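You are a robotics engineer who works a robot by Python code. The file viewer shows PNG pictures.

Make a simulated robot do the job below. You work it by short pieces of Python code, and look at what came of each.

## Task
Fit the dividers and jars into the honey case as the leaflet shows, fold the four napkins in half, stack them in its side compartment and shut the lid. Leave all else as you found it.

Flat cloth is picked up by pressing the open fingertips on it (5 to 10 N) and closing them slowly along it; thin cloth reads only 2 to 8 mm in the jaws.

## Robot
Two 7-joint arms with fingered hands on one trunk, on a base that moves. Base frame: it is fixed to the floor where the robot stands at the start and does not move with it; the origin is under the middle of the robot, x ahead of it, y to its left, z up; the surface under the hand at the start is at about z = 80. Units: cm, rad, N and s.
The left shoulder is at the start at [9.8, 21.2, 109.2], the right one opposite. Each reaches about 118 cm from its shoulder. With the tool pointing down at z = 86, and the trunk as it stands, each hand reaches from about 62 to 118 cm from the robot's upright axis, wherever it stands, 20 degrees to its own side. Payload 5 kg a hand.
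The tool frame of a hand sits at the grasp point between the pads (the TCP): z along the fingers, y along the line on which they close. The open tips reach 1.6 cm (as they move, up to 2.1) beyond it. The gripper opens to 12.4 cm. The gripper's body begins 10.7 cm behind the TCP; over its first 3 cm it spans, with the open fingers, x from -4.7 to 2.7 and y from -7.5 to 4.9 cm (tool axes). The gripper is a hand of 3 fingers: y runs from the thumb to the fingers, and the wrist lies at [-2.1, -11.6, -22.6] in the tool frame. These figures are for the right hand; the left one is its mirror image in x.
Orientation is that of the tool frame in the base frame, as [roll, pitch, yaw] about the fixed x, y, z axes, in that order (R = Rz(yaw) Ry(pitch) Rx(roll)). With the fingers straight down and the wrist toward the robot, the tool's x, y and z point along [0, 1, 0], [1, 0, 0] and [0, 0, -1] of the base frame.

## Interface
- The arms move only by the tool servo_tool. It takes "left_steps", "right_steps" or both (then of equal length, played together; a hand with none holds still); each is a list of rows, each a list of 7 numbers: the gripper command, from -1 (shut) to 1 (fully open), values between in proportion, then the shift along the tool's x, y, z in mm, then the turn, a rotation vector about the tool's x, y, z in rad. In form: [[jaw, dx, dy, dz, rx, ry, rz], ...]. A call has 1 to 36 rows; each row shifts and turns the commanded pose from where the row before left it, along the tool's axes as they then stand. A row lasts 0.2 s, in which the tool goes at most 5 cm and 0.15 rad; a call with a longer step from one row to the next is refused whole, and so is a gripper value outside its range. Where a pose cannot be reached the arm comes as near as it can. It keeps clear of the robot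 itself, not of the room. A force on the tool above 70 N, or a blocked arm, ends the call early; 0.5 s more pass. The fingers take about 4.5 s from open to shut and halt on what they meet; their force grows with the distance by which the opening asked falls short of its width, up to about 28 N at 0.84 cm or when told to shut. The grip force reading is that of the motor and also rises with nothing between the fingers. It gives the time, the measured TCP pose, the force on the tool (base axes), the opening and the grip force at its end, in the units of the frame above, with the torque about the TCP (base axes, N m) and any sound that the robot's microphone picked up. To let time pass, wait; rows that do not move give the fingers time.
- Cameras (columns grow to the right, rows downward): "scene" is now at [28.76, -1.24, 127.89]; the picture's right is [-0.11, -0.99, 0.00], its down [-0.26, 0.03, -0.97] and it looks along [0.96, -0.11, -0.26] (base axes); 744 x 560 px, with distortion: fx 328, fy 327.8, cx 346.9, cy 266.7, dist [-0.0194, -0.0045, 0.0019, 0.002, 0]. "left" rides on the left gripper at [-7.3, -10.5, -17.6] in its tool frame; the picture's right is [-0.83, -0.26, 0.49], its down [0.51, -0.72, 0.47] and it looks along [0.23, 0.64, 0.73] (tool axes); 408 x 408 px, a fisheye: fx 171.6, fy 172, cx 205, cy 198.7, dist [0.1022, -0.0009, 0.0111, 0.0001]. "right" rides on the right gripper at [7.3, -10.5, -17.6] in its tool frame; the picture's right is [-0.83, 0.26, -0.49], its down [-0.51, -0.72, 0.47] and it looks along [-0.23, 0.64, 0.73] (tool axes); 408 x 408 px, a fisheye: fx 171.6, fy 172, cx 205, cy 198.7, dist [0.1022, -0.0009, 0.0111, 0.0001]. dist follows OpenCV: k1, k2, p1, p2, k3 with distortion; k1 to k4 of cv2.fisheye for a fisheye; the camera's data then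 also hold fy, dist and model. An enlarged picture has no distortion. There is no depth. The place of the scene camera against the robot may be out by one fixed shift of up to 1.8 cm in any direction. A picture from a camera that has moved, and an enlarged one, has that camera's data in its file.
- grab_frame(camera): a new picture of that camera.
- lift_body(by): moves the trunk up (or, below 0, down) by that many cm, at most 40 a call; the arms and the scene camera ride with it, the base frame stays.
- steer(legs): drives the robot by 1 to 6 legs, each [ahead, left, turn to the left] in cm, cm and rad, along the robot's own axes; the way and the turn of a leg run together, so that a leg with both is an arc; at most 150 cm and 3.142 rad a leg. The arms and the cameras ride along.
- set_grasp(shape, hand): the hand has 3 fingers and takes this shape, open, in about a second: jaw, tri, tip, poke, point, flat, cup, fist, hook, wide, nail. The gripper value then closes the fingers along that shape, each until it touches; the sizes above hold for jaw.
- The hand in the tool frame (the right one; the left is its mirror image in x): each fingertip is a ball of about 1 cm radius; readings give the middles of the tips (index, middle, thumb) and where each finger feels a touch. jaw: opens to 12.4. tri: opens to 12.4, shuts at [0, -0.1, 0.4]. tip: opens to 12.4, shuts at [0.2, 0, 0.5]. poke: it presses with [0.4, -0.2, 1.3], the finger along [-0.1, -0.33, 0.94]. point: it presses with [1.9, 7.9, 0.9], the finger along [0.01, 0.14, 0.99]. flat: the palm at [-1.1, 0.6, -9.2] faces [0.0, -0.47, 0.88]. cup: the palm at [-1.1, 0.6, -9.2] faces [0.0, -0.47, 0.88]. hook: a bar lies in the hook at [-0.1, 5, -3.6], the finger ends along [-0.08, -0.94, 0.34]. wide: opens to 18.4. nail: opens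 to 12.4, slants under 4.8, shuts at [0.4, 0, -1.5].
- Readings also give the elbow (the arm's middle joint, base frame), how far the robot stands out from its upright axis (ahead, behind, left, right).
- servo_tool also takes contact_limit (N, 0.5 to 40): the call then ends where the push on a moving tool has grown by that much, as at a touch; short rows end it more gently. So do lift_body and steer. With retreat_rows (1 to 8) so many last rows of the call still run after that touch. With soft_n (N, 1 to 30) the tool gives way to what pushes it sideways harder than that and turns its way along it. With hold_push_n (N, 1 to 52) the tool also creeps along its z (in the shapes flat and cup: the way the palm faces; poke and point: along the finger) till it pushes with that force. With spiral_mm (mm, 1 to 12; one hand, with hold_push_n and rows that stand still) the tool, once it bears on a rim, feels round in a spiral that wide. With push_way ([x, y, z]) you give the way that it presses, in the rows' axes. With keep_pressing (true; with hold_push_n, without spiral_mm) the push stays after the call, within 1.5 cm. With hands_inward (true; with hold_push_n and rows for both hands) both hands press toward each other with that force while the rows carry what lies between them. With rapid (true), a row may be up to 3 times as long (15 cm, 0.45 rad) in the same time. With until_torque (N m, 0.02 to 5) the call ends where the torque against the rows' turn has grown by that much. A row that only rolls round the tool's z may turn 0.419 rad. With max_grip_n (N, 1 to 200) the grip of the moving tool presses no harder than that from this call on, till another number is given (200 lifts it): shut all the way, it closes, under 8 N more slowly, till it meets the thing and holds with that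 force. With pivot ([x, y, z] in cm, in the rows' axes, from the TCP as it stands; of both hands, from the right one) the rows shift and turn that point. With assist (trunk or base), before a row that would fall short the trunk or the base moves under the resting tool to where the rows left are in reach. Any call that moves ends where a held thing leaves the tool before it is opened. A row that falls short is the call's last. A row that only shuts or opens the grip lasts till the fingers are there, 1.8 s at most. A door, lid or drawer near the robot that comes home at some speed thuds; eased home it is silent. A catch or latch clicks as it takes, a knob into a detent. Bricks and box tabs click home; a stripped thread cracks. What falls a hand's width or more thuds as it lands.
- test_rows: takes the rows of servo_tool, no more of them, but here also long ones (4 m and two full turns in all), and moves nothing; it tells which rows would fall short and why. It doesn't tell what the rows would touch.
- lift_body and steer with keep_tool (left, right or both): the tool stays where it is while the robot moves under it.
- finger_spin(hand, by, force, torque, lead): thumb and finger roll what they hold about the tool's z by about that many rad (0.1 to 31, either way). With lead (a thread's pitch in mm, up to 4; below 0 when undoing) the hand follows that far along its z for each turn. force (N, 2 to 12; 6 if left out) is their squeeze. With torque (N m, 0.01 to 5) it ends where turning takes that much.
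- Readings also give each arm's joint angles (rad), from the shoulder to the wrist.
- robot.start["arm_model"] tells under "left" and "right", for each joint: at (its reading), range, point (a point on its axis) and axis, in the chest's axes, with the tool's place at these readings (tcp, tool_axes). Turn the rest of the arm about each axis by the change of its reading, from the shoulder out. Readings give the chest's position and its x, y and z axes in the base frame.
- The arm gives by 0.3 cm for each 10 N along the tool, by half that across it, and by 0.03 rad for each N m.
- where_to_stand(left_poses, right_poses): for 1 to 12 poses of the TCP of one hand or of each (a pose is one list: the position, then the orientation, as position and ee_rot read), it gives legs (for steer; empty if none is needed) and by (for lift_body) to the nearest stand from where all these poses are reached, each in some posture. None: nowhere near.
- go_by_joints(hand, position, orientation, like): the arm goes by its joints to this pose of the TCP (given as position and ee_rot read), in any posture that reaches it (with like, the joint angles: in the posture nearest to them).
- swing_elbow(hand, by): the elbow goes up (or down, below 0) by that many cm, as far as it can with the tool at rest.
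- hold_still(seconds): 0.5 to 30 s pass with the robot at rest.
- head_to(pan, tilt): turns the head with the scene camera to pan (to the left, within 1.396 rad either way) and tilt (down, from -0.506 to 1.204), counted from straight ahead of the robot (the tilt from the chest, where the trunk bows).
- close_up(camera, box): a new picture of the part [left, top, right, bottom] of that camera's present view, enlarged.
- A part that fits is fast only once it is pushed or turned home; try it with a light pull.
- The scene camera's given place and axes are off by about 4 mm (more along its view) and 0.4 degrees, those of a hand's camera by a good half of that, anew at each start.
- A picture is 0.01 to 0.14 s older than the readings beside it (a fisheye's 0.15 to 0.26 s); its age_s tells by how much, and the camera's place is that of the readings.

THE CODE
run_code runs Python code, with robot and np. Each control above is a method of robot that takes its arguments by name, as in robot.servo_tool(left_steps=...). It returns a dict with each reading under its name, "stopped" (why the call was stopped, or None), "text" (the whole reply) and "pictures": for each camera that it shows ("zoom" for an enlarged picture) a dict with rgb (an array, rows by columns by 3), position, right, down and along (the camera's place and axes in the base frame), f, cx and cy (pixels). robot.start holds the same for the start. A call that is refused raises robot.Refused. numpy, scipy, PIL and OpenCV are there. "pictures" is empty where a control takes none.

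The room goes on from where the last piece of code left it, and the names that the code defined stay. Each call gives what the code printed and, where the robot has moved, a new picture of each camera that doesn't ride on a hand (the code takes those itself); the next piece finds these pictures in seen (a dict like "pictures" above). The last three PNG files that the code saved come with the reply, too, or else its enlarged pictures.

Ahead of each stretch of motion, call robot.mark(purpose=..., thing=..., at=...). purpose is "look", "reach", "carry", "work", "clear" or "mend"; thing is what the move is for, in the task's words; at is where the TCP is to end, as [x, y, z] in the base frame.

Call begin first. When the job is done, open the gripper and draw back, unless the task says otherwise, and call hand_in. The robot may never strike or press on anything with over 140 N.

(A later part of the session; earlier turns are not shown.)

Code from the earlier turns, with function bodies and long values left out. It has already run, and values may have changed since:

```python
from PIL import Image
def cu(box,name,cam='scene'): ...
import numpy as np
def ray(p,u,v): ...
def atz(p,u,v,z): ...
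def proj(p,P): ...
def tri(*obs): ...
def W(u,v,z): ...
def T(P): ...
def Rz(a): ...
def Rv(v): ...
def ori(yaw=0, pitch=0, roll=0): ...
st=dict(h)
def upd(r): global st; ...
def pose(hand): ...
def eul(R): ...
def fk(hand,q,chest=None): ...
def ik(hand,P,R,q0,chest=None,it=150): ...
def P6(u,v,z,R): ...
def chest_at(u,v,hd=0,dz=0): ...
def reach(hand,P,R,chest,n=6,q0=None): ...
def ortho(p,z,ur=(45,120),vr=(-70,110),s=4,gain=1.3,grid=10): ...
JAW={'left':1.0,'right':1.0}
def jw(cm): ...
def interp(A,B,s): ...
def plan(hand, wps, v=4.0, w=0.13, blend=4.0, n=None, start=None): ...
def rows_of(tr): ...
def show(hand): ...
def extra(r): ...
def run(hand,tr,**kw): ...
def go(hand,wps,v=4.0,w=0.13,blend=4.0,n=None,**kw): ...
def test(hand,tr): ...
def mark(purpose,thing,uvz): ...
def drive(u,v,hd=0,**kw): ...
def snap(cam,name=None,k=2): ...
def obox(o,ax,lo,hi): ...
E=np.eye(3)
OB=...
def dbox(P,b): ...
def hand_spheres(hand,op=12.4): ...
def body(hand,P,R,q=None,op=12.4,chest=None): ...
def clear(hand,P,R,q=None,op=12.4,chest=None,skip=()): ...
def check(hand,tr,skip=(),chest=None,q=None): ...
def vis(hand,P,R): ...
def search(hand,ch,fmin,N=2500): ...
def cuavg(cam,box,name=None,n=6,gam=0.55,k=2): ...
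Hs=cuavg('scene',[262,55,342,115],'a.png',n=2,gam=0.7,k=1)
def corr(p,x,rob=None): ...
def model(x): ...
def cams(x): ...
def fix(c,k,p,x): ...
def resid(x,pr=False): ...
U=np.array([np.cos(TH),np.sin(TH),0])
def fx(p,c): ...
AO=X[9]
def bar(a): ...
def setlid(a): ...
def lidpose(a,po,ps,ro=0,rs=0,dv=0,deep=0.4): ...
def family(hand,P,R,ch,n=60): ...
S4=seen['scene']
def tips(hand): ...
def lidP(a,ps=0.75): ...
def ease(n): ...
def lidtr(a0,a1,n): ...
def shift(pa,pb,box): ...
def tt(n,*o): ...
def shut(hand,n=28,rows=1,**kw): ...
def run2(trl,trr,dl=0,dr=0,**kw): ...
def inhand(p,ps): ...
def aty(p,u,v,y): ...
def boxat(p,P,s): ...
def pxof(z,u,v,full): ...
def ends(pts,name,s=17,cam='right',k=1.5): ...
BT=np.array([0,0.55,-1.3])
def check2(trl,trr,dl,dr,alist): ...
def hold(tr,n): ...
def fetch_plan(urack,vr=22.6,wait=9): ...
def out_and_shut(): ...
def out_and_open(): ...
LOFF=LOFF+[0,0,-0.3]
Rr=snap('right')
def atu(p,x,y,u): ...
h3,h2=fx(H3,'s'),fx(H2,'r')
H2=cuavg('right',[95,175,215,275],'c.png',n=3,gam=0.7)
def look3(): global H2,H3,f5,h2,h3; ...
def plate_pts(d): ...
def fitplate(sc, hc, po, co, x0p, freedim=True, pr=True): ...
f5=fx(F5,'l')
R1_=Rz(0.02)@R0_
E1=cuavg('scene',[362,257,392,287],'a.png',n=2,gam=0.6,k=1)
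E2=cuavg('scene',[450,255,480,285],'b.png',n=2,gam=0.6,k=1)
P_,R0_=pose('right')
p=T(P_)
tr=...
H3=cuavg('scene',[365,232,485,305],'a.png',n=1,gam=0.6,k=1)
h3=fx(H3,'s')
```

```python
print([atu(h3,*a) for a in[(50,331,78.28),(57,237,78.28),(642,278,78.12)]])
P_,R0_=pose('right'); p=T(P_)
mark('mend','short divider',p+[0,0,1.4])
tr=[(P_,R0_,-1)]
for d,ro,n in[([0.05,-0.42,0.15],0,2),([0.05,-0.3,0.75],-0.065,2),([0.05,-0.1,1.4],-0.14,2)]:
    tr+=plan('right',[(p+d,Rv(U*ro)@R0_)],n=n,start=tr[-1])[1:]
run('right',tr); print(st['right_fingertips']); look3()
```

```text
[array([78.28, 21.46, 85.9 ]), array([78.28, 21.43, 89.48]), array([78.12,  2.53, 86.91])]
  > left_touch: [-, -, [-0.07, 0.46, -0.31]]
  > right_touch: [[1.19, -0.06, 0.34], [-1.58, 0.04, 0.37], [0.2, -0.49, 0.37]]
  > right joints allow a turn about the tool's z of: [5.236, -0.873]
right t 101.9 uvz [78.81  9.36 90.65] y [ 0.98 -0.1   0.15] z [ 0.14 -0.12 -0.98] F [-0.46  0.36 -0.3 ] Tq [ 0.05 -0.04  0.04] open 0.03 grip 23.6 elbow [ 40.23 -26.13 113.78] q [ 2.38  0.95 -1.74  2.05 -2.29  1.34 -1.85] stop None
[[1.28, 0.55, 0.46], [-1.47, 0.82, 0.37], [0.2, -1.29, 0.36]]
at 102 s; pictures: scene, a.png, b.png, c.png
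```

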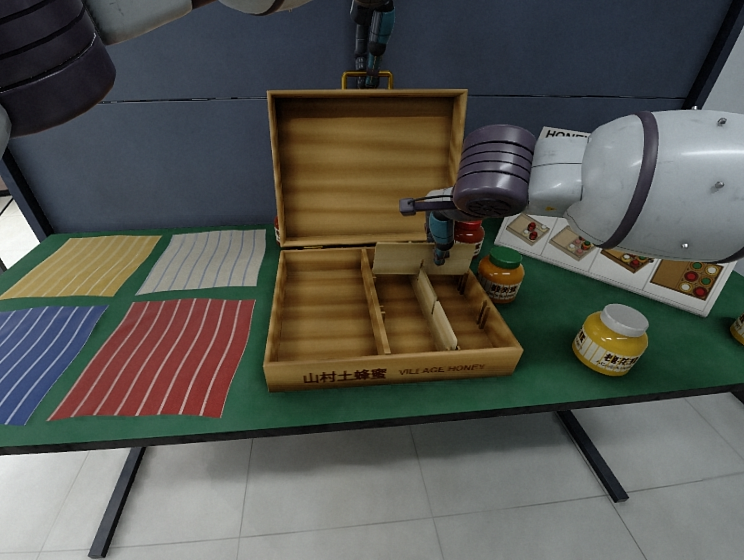

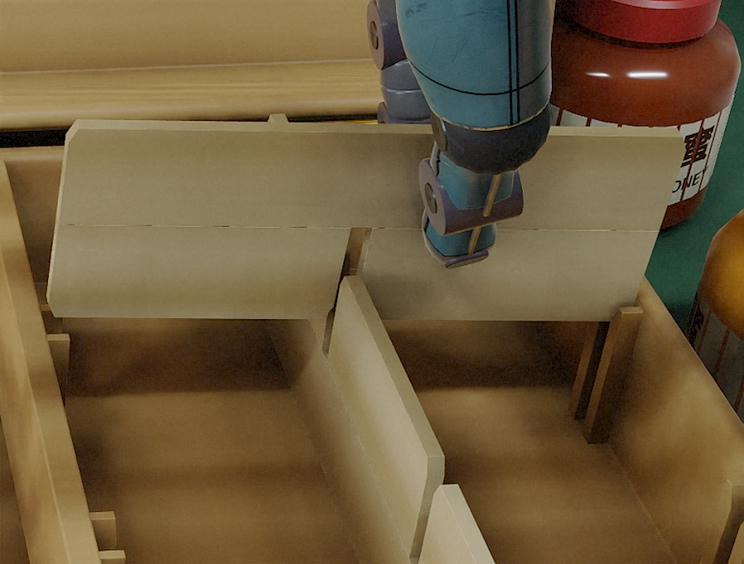

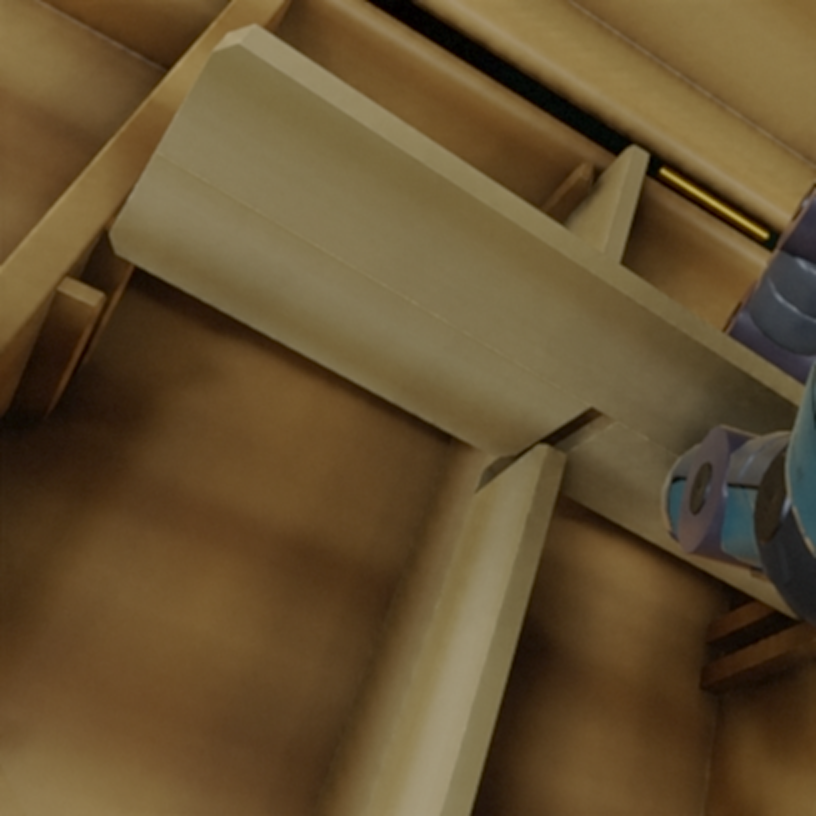

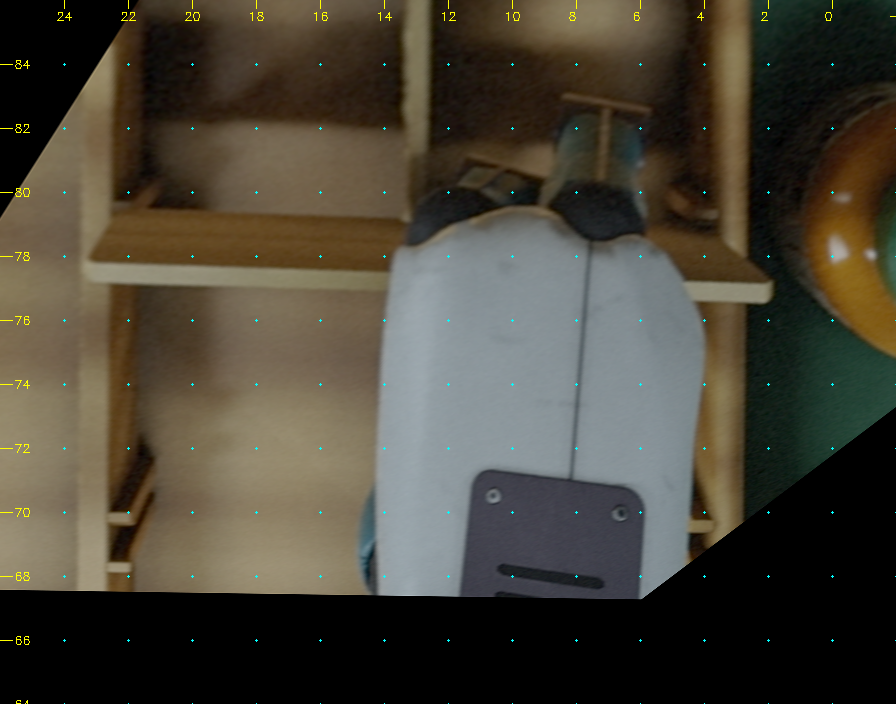

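```python
P_,R0_=pose('right'); p=T(P_)
tr=plan('right',[(p+[-0.25,0,0],Rz(0.02)@Rv(-U*0.015)@R0_)],n=3)
run('right',tr); print(st['right_fingertips']); look3()
```

```text
> left_touch: [-, -, [-0.15, 0.48, -0.26]]
  > right_touch: [[0.87, -0.1, 0.31], [-1.57, 0.1, 0.39], [0.12, -0.46, 0.29]]
  > right joints allow a turn about the tool's z of: [5.236, -0.873]
right t 102.7 uvz [78.63  9.49 90.61] y [ 0.99 -0.08  0.15] z [ 0.14 -0.13 -0.98] F [0.39 2.84 0.3 ] Tq [ 0.12 -0.02  0.06] open 0.03 grip 23.9 elbow [ 40.23 -26.1  113.89] q [ 2.38  0.95 -1.74  2.05 -2.29  1.33 -1.87] stop None
[[0.92, 0.61, 0.49], [-1.55, 0.85, 0.36], [0.15, -1.35, 0.34]]
at 103 s; pictures: scene, a.png, b.png, c.png
```

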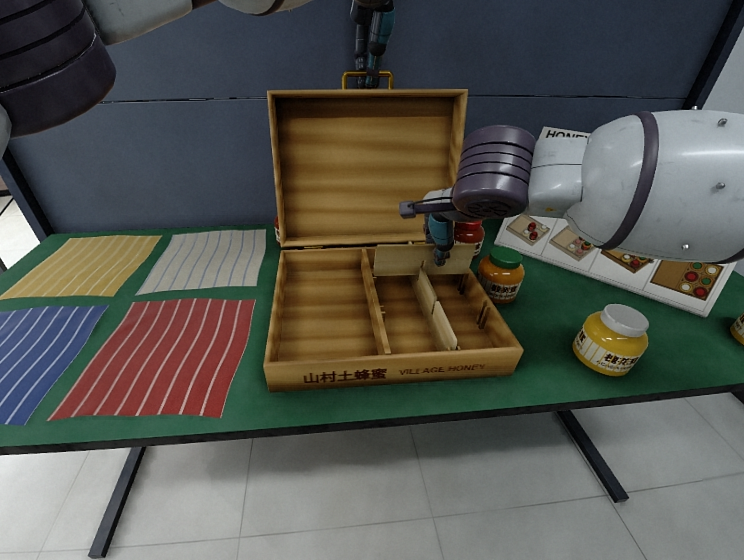

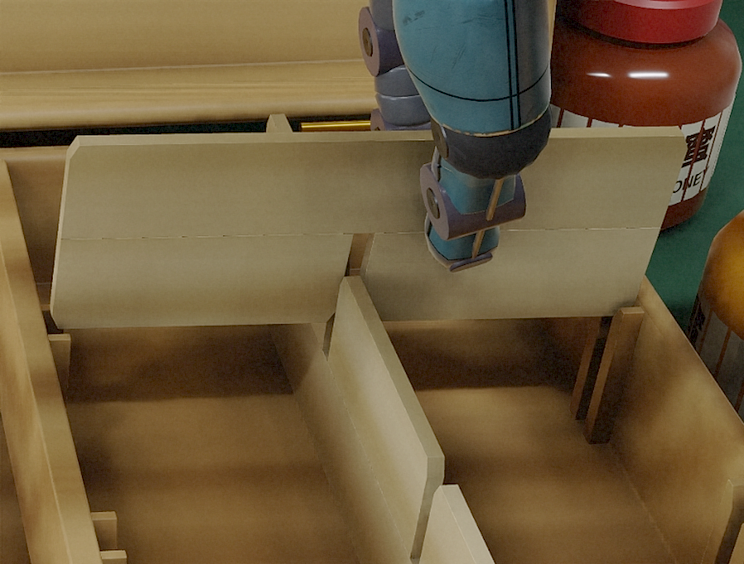

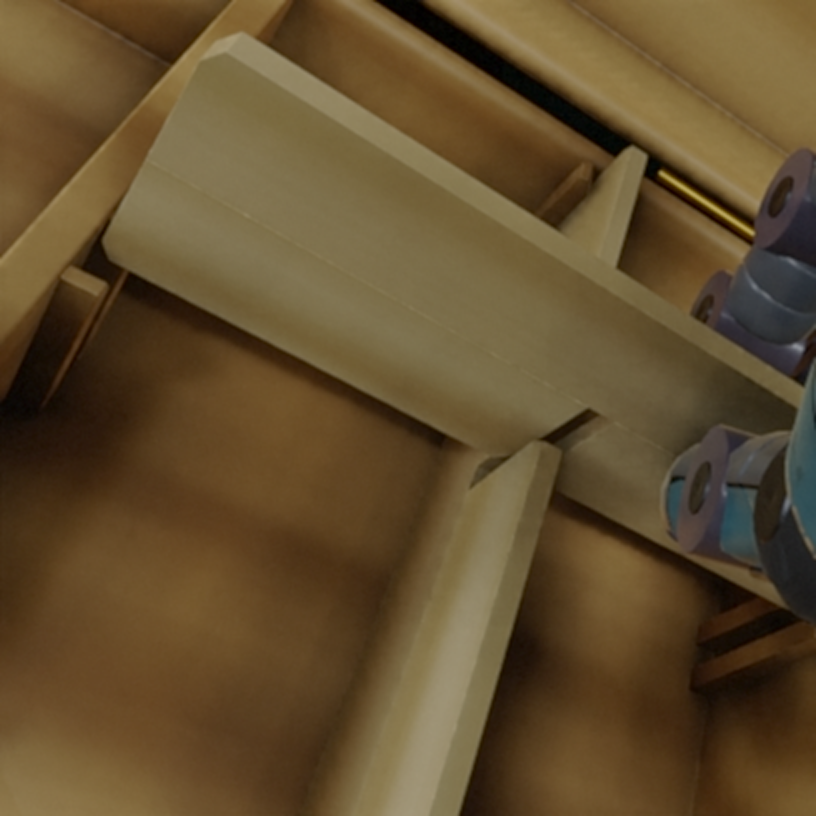

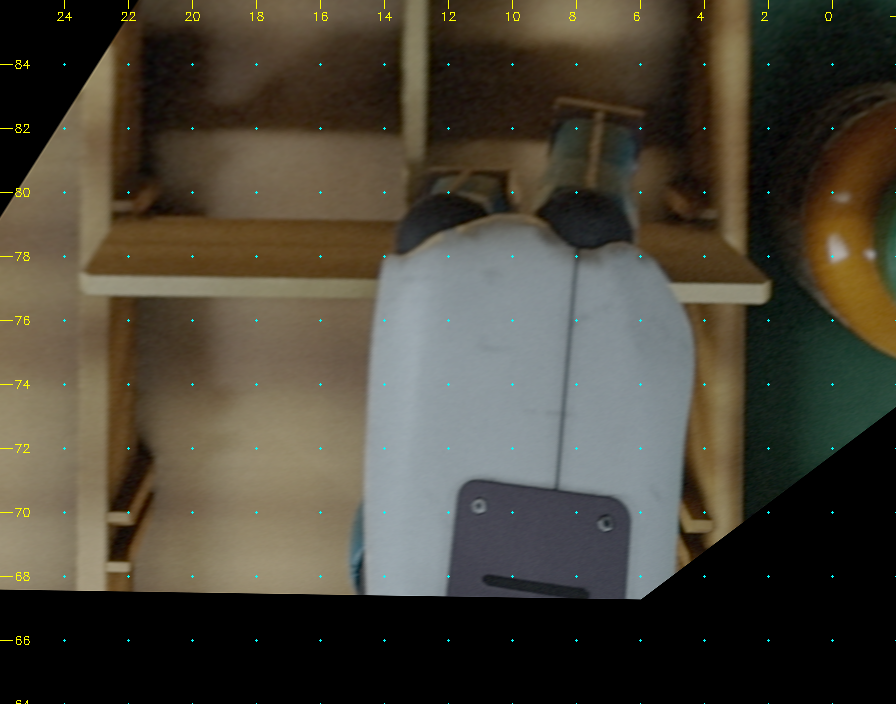

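```python
P_,R0_=pose('right'); p=T(P_)
mark('carry','short divider',p+[0,0.1,-0.3])
tr=plan('right',[(p+[-0.05,0.12,-0.3],Rv(-U*0.03)@R0_)],n=2); run('right',tr)
def opn(hand,cm,**kw):
    r=upd(robot.servo_tool(**{hand+'_steps':[[jw(cm),0,0,0,0,0,0]]},**kw)); JAW[hand]=jw(cm); extra(r); show(hand); return r
opn('right',1.8); look3()
```

```text
> left_touch: [-, -, [-0.07, 0.49, -0.28]]
  > right_touch: [[0.81, -0.13, 0.34], [-1.61, 0.1, 0.38], [0.08, -0.51, 0.34]]
  > right joints allow a turn about the tool's z of: [5.236, -0.873]
right t 103.4 uvz [78.53  9.65 90.33] y [ 0.99 -0.07  0.15] z [ 0.14 -0.16 -0.98] F [0.63 2.5  0.6 ] Tq [ 0.08 -0.    0.05] open 0.03 grip 24.2 elbow [ 40.59 -25.73 114.  ] q [ 2.38  0.94 -1.75  2.05 -2.3   1.35 -1.88] stop None
  > left_mean force: [-0.54, 0.59, -5.08]
  > left_touch: [-, -, [-0.15, 0.56, -0.31]]
  > right_mean force: [0.49, 0.59, 0.23]
  > right joints allow a turn about the tool's z of: [5.236, -0.873]
right t 105.0 uvz [78.55  9.55 90.29] y [ 0.99 -0.07  0.15] z [ 0.14 -0.16 -0.98] F [ 0.3  -0.21  0.1 ] Tq [0.02 0.05 0.01] open 1.67 grip 0.0 elbow [ 40.59 -25.73 114.  ] q [ 2.38  0.94 -1.75  2.05 -2.3   1.35 -1.88] stop None
at 105 s; pictures: scene, a.png, b.png, c.png
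```

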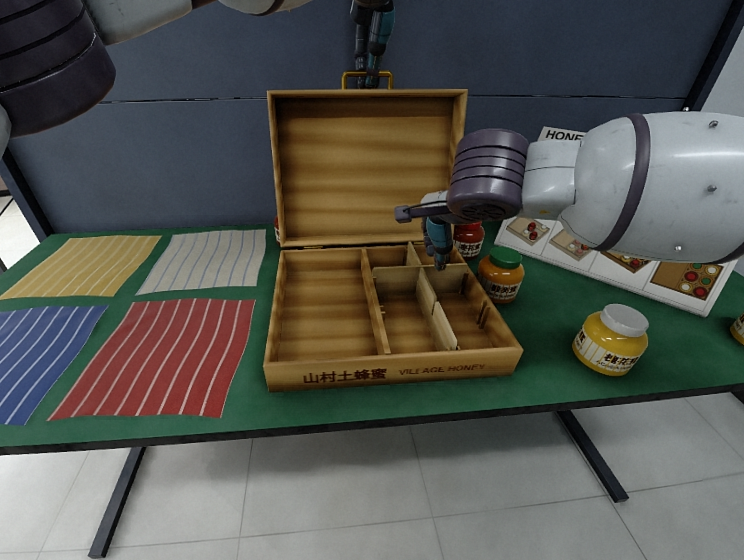

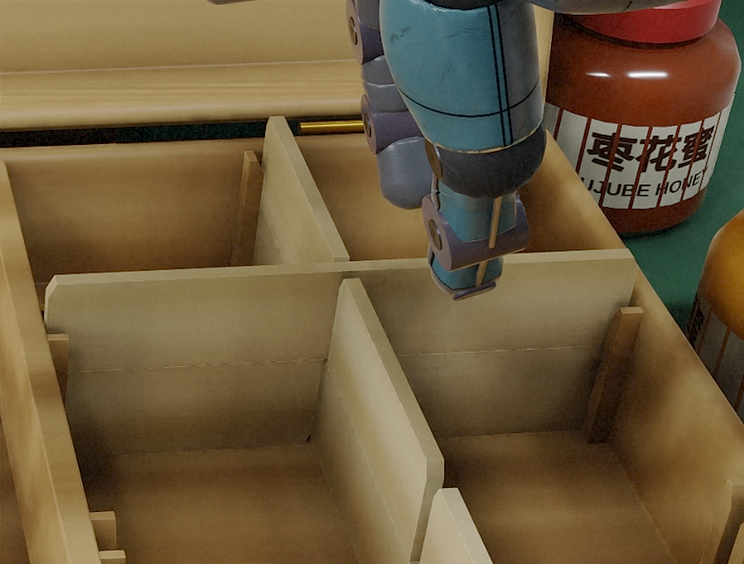

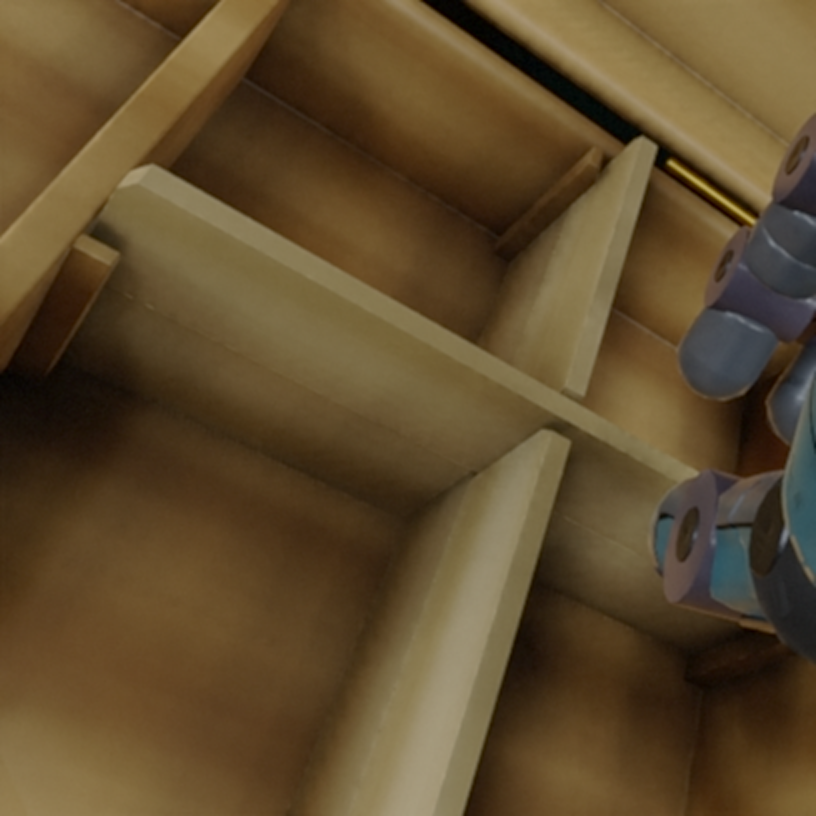

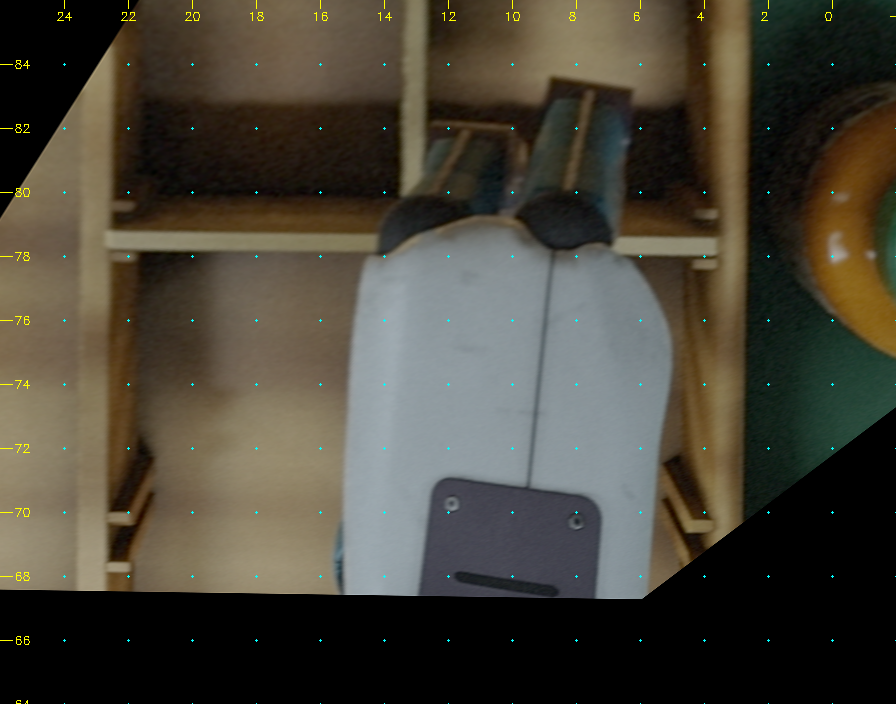

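```python
p,R=pose('left'); print(LOFF,T(p+R@BT)-bar(AO)); LOFF=T(p+R@BT)-bar(AO)+[0,0,-0.2]
LOFF2=np.array([0.45,-0.5,0.0])
def out_and_shut():
    p=T(pose('right')[0])
    t1=plan('right',[(p+[-1,0,6],None,jw(3.0)),(p*[1,0,0]+[0,-6,102],None),((80,-15,104),ori(-0.1),jw(3.0))],blend=5)
    dl=len(t1)-5; trl=lidtr(AO,0.035,19); al=[AO]+list(AO+(0.035-AO)*ease(19))
    check2(trl,t1,dl,0,al)
    mark('work','lid',T(trl[-1][0]))
    run2(trl,t1,dl=dl); setlid(0.035); print(st['left_fingertips'])
out_and_shut()
tr=plan('right',[((96,8,101),None),((107.3,22.7,92.5),ori(-0.015),jw(2.6))],blend=10)
check('right',tr); test('right',tr)
```

```text
[ 0.58 -0.41 -0.44] [ 0.41 -0.65 -0.25]
lid [ 8.  8.  9. 10. 10. 10. 11. 12. 14. 15. 16. 15. 13. 11. 11. 11. 10. 11. 13. 15. 17. 18. 18. 19. 20. 20.] leaf 16.4 arms 17.9
  > left_touch: [-, [1.58, 3.55, 0.1], -]
  > left joints allow a turn about the tool's z of: [0.698, -0.349]
  > right joints allow a turn about the tool's z of: [2.618, -0.349]
left t 111.0 uvz [56.11 21.22 88.01] y [ 0.74 -0.    0.67] z [ 0.67  0.   -0.74] F [-0.39  0.17 -2.1 ] Tq [-0.02  0.02  0.03] open 0.1 grip 15.6 elbow [ 54.35  48.18 126.29] q [ 2.61 -0.04 -2.17  2.42  0.57 -2.01  2.54] stop None
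right t 111.0 uvz [ 79.94 -14.98 104.01] y [ 1.  -0.1 -0. ] z [-0. -0. -1.] F [ 0.2  -0.24  0.2 ] Tq [0.03 0.06 0.02] open 2.69 grip 0.0 elbow [ 28.71 -32.88 115.71] q [ 2.55  1.22 -1.64  1.69 -1.78  1.27 -2.54] stop None
[[-0.88, 1.16, 0.38], [1.49, 0.9, 0.35], [0.06, 0.01, 0.13]]
14 rows; ik err 0.03 {'wall': 3.4, 'post': 0.4} q [ 2.31  0.29 -1.67  0.86 -1.84  1.06 -2.47]
14 rows
every row is in reach
right fingertips at the last pose, as now bent (base frame): [[110.8, -18.2, 92.1], [109.8, -20.5, 92.1], [105.9, -17.2, 92.2]]
at 111 s; pictures: scene
```

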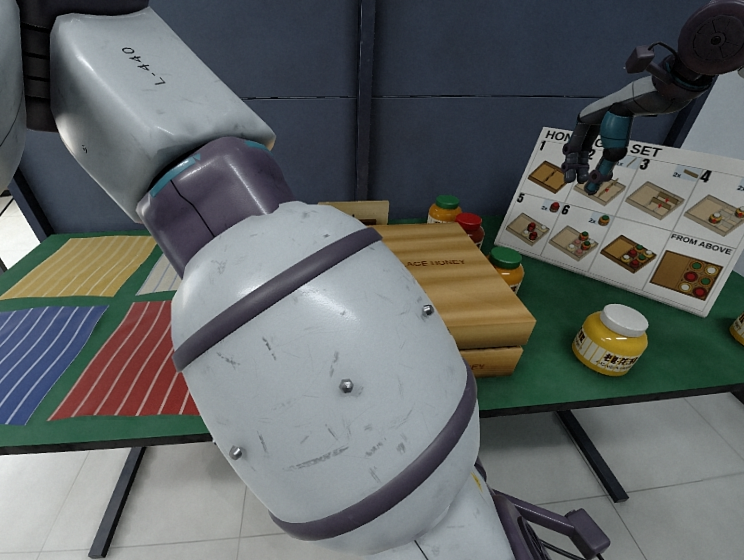

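```python
hs=fx(Hs,'s'); print([atu(hs,x,y,113.2) for x,y in[(417,0),(434,340),(543,0),(553,340)]])
Q1=cuavg('scene',[330,150,410,230],'a.png',n=1,gam=0.55,k=1)
Rr=snap('right'); c=proj(Rr,[W(112,21,95)])[0]
Q2=cuavg('right',[c[0]-45,c[1]-45,c[0]+45,c[1]+45],'b.png',n=3,gam=0.55)
q1,q2=fx(Q1,'s'),fx(Q2,'r')
for uu in(112.3,113.2,114.2): print(uu,proj(q1,[W(uu,20.6,95),W(uu,17.6,95)]).round(0).tolist(),proj(q2,[W(uu,20.6,95),W(uu,20.6,105),W(uu,17.6,95),W(uu,17.6,105)]).round(0).tolist())
```

```text
[array([113.2 ,  20.7 , 121.33]), array([113.2 ,  20.75, 114.15]), array([113.2 ,  17.7 , 121.33]), array([113.2 ,  17.75, 114.13])]
112.3 [[289.0, 150.0], [368.0, 148.0]] [[641.0, 602.0], [630.0, 429.0], [681.0, 628.0], [680.0, 466.0]]
113.2 [[286.0, 142.0], [364.0, 140.0]] [[648.0, 600.0], [640.0, 429.0], [688.0, 625.0], [688.0, 465.0]]
114.2 [[283.0, 133.0], [361.0, 131.0]] [[656.0, 597.0], [650.0, 429.0], [695.0, 622.0], [697.0, 465.0]]
at 111 s; pictures: a.png, b.png
```

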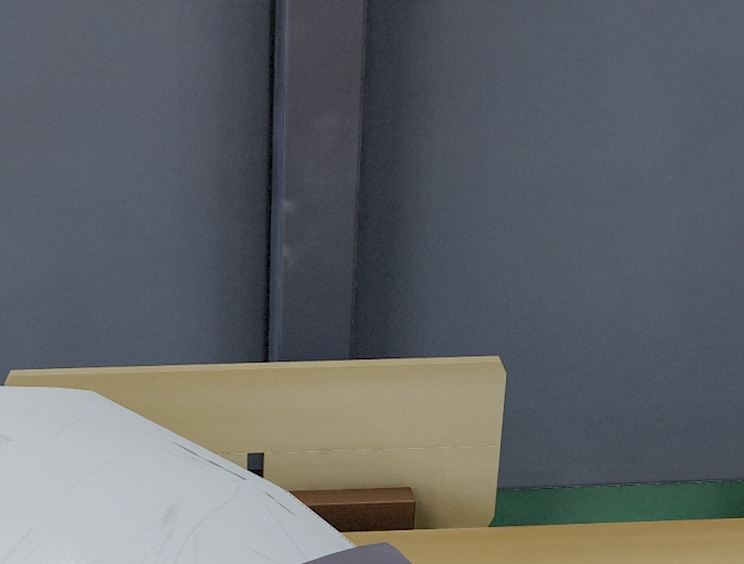

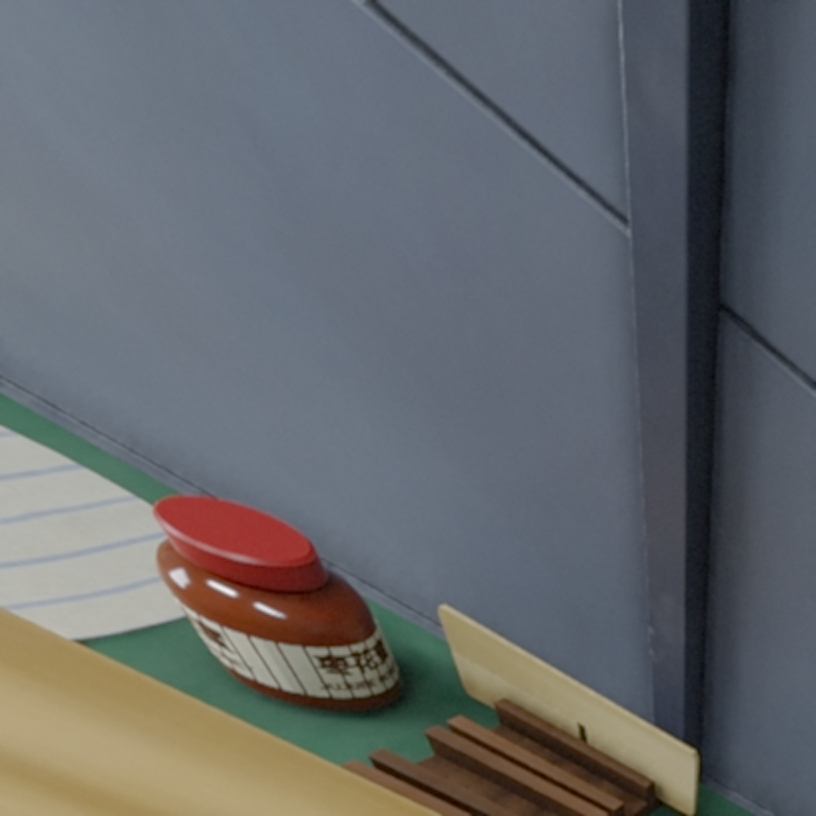

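```python
OB['post']=obox([0,0,0],E,[112.4,17.6,0],[130,20.8,250])
tr=plan('right',[((95,14,101),None),((103,24.1,96),ori(-0.015,0.03)),((107.2,24.1,92.0),ori(-0.015,0.03),jw(2.4))],blend=7)
check('right',tr)
mark('reach','short divider',(107.3,24.1,86.6))
run('right',tr)
B1=cuavg('right',[85,150,295,320],'a.png',n=3,gam=0.7)
Q1=cuavg('scene',[320,150,420,235],'b.png',n=1,gam=0.6,k=1)
```

```text
15 rows; ik err 0.03 {'wall': 3.7, 'post': 0.7} q [ 2.3   0.29 -1.67  0.9  -1.88  1.04 -2.41]
  > left_touch: [-, [1.63, 3.43, -0.04], -]
  > right joints allow a turn about the tool's z of: [1.047, -0.349]
right t 114.6 uvz [107.22  24.09  92.13] y [ 1.   -0.02  0.03] z [ 0.03 -0.   -1.  ] F [-0.11 -0.26  0.1 ] Tq [ 0.04 -0.04  0.02] open 2.38 grip 0.0 elbow [ 56.47   0.13 113.41] q [ 2.3   0.29 -1.67  0.9  -1.89  1.04 -2.41] stop None
at 115 s; pictures: scene, a.png, b.png
```

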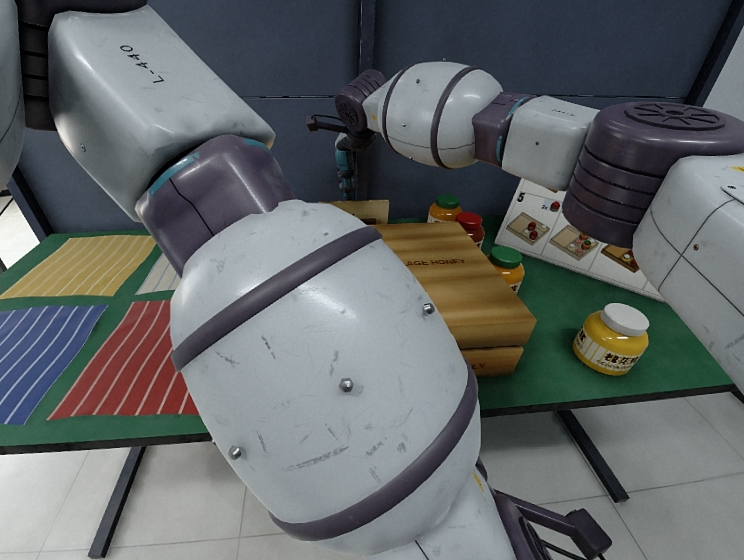

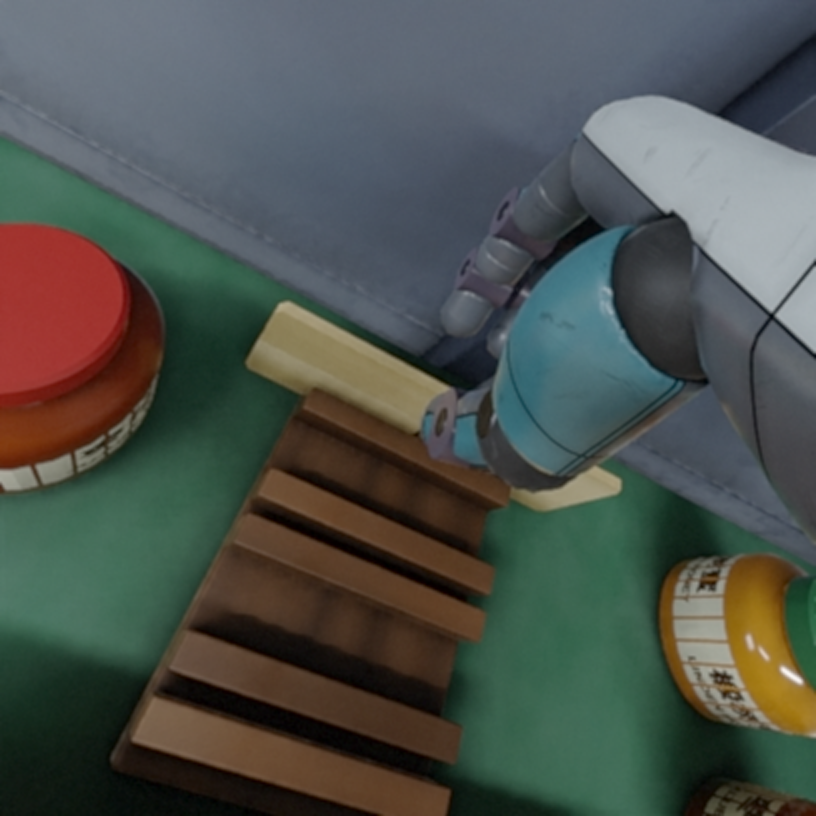

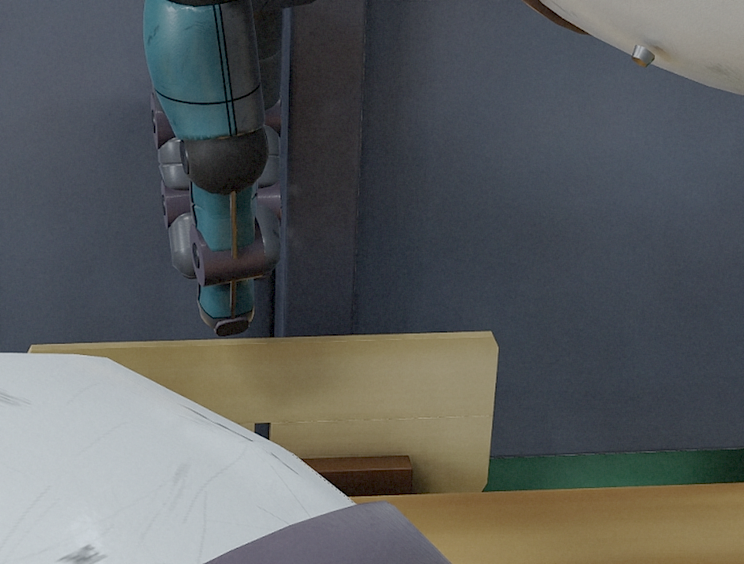

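```python
b1=fx(B1,'r')
a=T(atz(b1,285,303,88.5)); b=T(atz(b1,621,482,88.5)); print(a,b)
um=b[0]+(a[0]-b[0])*(24.1-b[1])/(a[1]-b[1]); print(um)
assert abs(um-107.3)<0.6
go('right',[((um-0.05,24.1,86.5),ori(-0.015,0.02),jw(2.0))],v=2.0,contact_limit=6)
shut('right',16)
p=T(pose('right')[0]); mark('carry','short divider',p+[-3,0,12.5])
if st.get('right_touch') and np.linalg.norm(st['right_wrist_force'])<8: go('right',[(p+[0,0,6],None),(p+[-3,0,12.5],None)],v=2.5,blend=2)
print(st['right_fingertips'])
B4=cuavg('right',[85,150,295,320],'a.png',n=3,gam=0.7)
B5=cuavg('scene',[300,140,430,235],'b.png',n=1,gam=0.7,k=1)
```

```text
[107.41  31.77  88.5 ] [107.12  13.6   88.5 ]
107.28807405564089
  > right joints allow a turn about the tool's z of: [0.873, -0.349]
right t 117.3 uvz [107.29  24.05  86.44] y [ 1.   -0.02  0.02] z [ 0.02 -0.   -1.  ] F [0.  0.  0.2] Tq [-0.    0.01 -0.01] open 1.97 grip 0.0 elbow [ 56.64   0.43 110.6 ] q [ 2.25  0.29 -1.68  0.89 -1.91  1.   -2.4 ] stop None
  > left_mean force: [-0.33, 0.92, -2.53]
  > left_touch: [-, [1.56, 3.49, 0.12], -]
  > right_mean force: [0.02, 0.0, 0.32]
  > right_touch: [[0.87, 0.28, 0.48], [-1.47, 0.4, 0.4], [0.05, -0.2, 0.35]]
  > right joints allow a turn about the tool's z of: [0.873, -0.349]
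right t 118.8 uvz [107.3   24.08  86.4 ] y [ 1.   -0.02  0.02] z [ 0.02 -0.   -1.  ] F [ 0.45 -0.04  0.2 ] Tq [-0.01  0.01 -0.03] open 0.0 grip 16.3 elbow [ 56.75   0.47 110.59] q [ 2.25  0.29 -1.68  0.89 -1.91  1.   -2.39] stop None
[[0.95, 1.0, 0.47], [-1.55, 1.07, 0.42], [0.01, -1.01, 0.22]]
  > right_touch: [[0.82, 0.26, 0.57], [-1.49, 0.29, 0.44], [-0.01, -0.18, 0.35]]
  > right joints allow a turn about the tool's z of: [1.222, -0.349]
right t 120.5 uvz [104.26  24.01  98.94] y [ 1.   -0.02  0.02] z [ 0.02 -0.   -1.  ] F [ 0.13 -0.06 -0.5 ] Tq [ 0.02 -0.    0.01] open 0.0 grip 15.6 elbow [ 55.41  -2.1  117.01] q [ 2.38  0.35 -1.64  1.01 -1.86  1.15 -2.39] stop None
[[0.95, 1.0, 0.47], [-1.55, 1.07, 0.42], [-0.06, -1.08, 0.41]]
at 121 s; pictures: scene, a.png, b.png
```

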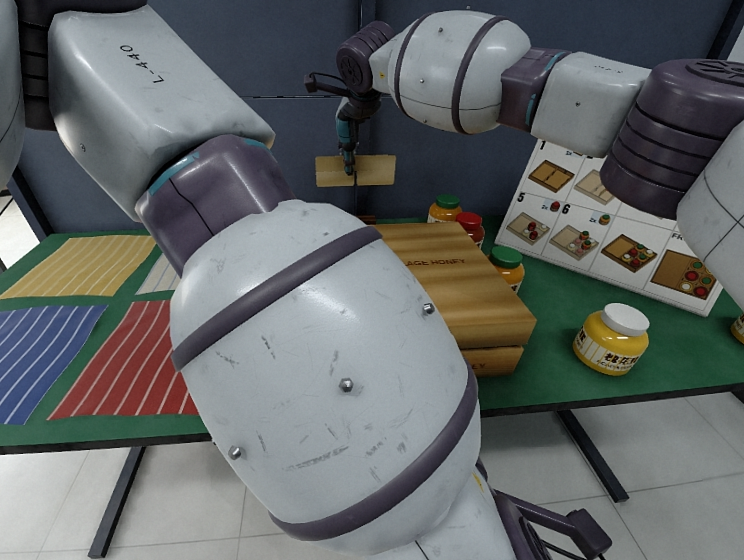

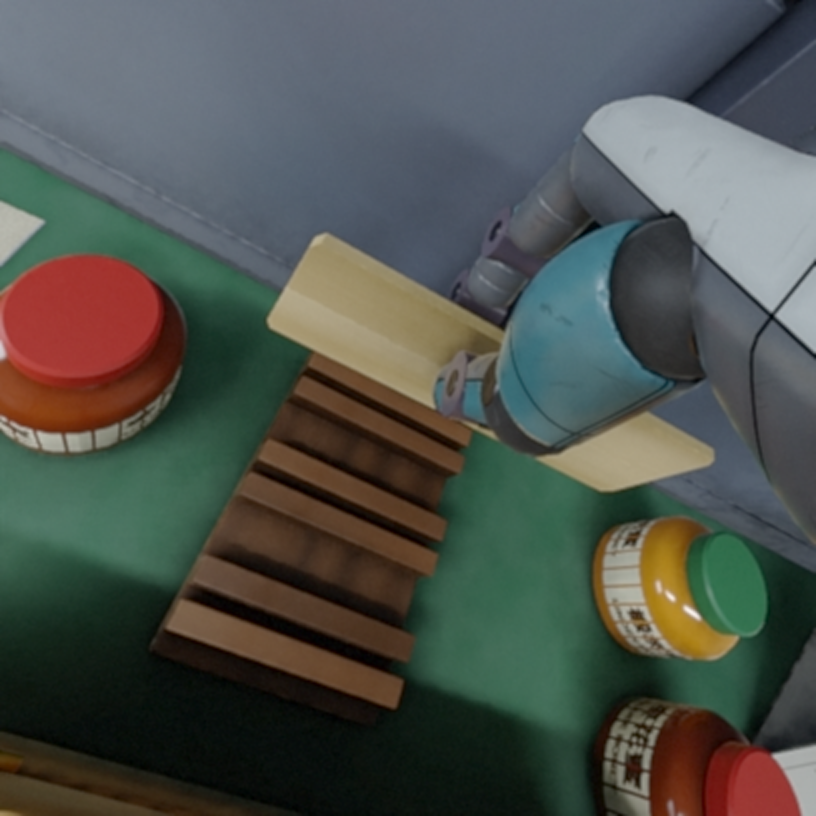

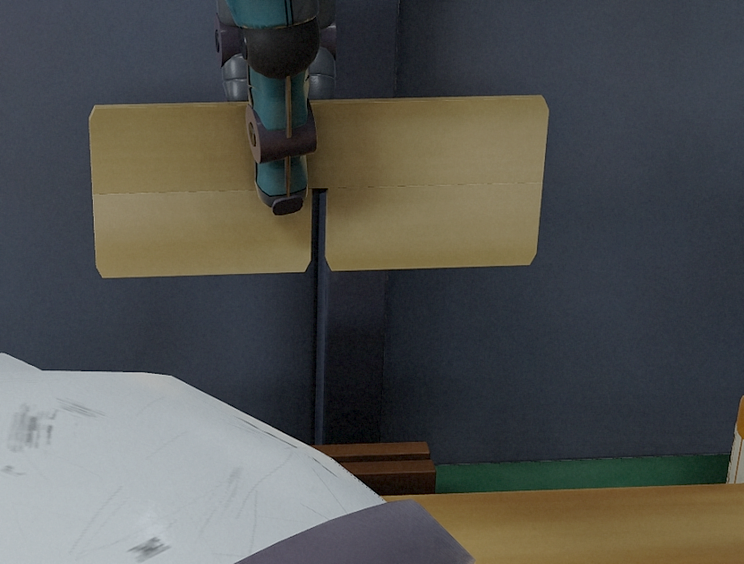

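```python
PB5=(fx(B5,'s'),fx(B4,'r'),pose('right'))
b5,b4=inhand(PB5[0],PB5[2]),inhand(PB5[1],PB5[2])
print('hand',[aty(b4,u,v,-0.2) for u,v in[(309,248),(268,320),(272,330),(603,491),(713,461)]])
print('scene',[aty(b5,u,v,-0.2) for u,v in[(89,118),(97,268),(103,277),(319,188),(530,264),(537,253),(548,109)]])
print('red2',T(atz(PB5[1],82,315,89.4)),'green2',T(atz(PB5[1],730,585,89.4)))
def out_and_open():
    trr=plan('right',[((88,2,101.5),ori(-0.03)),((74,-16,101),ori(-0.05))],blend=8)
    trl=lidtr(0.035,AO-0.005,19); al=[0.035]+list(0.035+(AO-0.04)*ease(19)); dl=len(trr)-5
    check2(trl,trr,dl,0,al)
    mark('work','lid',T(trl[-1][0]))
    run2(trl,trr,dl=dl); setlid(AO); print(st['left_fingertips'],st['right_fingertips'])
    s=snap('scene')
    for n,b in dict(FL=(250,350,300,400),FR=(480,330,530,385),BL=(265,225,300,290),lidTL=(255,80,290,120)).items():
        try: print(n,shift(S4,s,b))
        except: print(n,'?')
out_and_open()
G1=cuavg('scene',[368,265,498,365],'a.png',n=2,gam=0.6,k=1)
```

```text
hand [array([ 7.9 , -0.2 , -1.13]), array([ 7.97, -0.2 ,  5.49]), array([ 7.61, -0.2 ,  6.22]), array([-10.66,  -0.2 ,   5.17]), array([-10.22,  -0.2 ,  -2.13])]
scene [array([ 7.59, -0.2 , -1.9 ]), array([ 7.58, -0.2 ,  4.43]), array([ 7.35, -0.2 ,  4.84]), array([-1.77, -0.2 ,  1.17]), array([-10.96,  -0.2 ,   4.7 ]), array([-11.22,  -0.2 ,   4.22]), array([-11.1 ,  -0.2 ,  -1.93])]
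red2 [102.55  38.88  89.4 ] green2 [104.15  -0.9   89.4 ]
lid [15. 14. 13. 11. 10.  9.  9.  9.  9.  9. 11. 13. 14. 16. 17. 15. 13. 12. 12. 12. 13. 14. 15. 17. 18. 19. 20. 21. 22. 23.] leaf 18.9 arms 13.7
  > left_touch: [[-1.14, 1.43, -1.2], -, -]
  > right_touch: [[0.83, 0.32, 0.53], [-1.5, 0.33, 0.36], [0.07, -0.17, 0.32]]
  > left joints allow a turn about the tool's z of: [1.047, -0.698]
  > right joints allow a turn about the tool's z of: [4.363, -0.349]
left t 126.9 uvz [ 99.38  21.16 116.65] y [ 1.   -0.    0.09] z [ 0.09 -0.   -1.  ] F [ 0.44  1.35 -0.9 ] Tq [-0.    0.09  0.04] open 0.1 grip 15.8 elbow [ 55.12  52.24 124.9 ] q [ 2.53  0.06 -1.49  0.85  1.23 -1.35  0.82] stop None
right t 126.9 uvz [ 74.11 -15.97 100.96] y [ 1.   -0.04 -0.  ] z [-0.  0. -1.] F [-0.15 -0.17 -0.1 ] Tq [ 0.04 -0.01  0.01] open 0.07 grip 15.9 elbow [ 23.14 -35.18 113.3 ] q [ 2.52  1.35 -1.64  1.84 -1.76  1.24 -2.58] stop None
[[-0.88, 1.16, 0.38], [1.49, 0.9, 0.35], [0.14, 0.07, 0.03]] [[0.95, 1.0, 0.47], [-1.45, 1.06, 0.39], [0.05, -0.99, 0.33]]
FL [ 3.71 -3.3 ]
FR [ 3.85 -1.33]
BL [ 3.5  -1.85]
lidTL [ 3.76 -2.02]
at 127 s; pictures: scene, a.png
```

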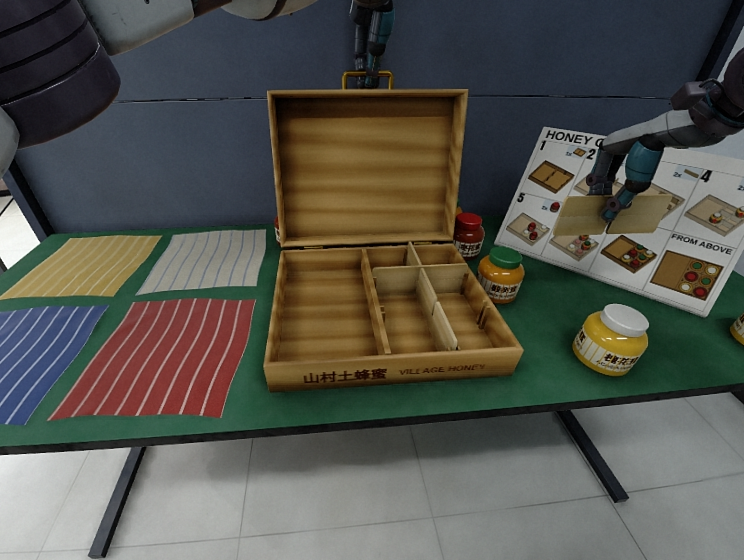

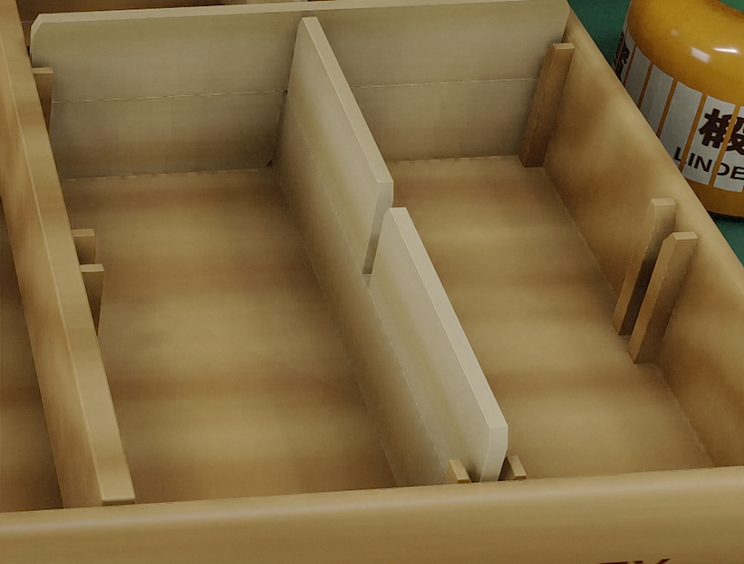

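```python
g1=fx(G1,'s')
pts=[T(atz(g1,x,y,86.05)) for x,y in[(104,271),(93,229),(81,272),(676,239),(652,199),(697,238),(674,199)]]; print(np.array(pts))
uL=(pts[0][0]+pts[1][0])/2; uR=(pts[3][0]+pts[4][0])/2; vL=pts[2][1]; vR=(pts[5][1]+pts[6][1])/2; yaw=-(uL-uR)/18.4; print(uL,uR,vL,vR,yaw)
tgt=((uL+uR)/2+0.2,(vL+vR)/2+1.5,93.3)
tr=plan('right',[((tgt[0],6,99.5),None),(tgt,ori(yaw,0.02))],blend=5,v=3.5)
check('right',tr)
mark('carry','short divider',tgt)
run('right',tr); print(st['right_fingertips'])
def look4():
    global h3,h2,f5,H3,H2
    H3=cuavg('scene',[370,255,510,350],'a.png',n=1,gam=0.6,k=1); h3=fx(H3,'s')
    H2=cuavg('right',[115,185,275,305],'b.png',n=3,gam=0.7); h2=fx(H2,'r')
    F5=cuavg('left',[285,330,362,407],n=6,gam=0.6); f5=fx(F5,'l')
    Image.fromarray(ortho(f5,86.05,ur=(62,82),vr=(-2,26),s=32,gain=1,grid=2)).save('c.png')
look4()
```

```text
[[67.76 21.11 86.05]
 [69.62 21.1  86.05]
 [67.78 21.8  86.05]
 [67.65  3.4  86.05]
 [69.49  3.34 86.05]
 [67.63  2.74 86.05]
 [69.43  2.65 86.05]]
68.69336119146874 68.5700886136305 21.79875605913217 2.6950659991271024 -0.00669959662164326
11 rows; ik err 0.04 {'case': 5.8} q [ 2.44  1.02 -1.69  2.22 -2.05  1.34 -1.86]
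  > left_touch: [[-1.07, 1.36, -1.23], -, -]
  > right_touch: [[0.95, 0.32, 0.54], [-1.5, 0.28, 0.43], [0.01, -0.17, 0.42]]
  > right joints allow a turn about the tool's z of: [5.236, -0.873]
right t 129.7 uvz [68.96 13.73 93.22] y [ 1.   -0.01  0.02] z [ 0.02 -0.   -1.  ] F [ 0.37 -0.39 -0.4 ] Tq [0.07 0.06 0.04] open 0.1 grip 16.1 elbow [ 37.44 -28.06 115.29] q [ 2.44  1.01 -1.69  2.22 -2.06  1.34 -1.86] stop None
[[0.95, 1.0, 0.47], [-1.45, 1.06, 0.39], [0.05, -0.99, 0.33]]
at 130 s; pictures: scene, a.png, b.png, c.png
```

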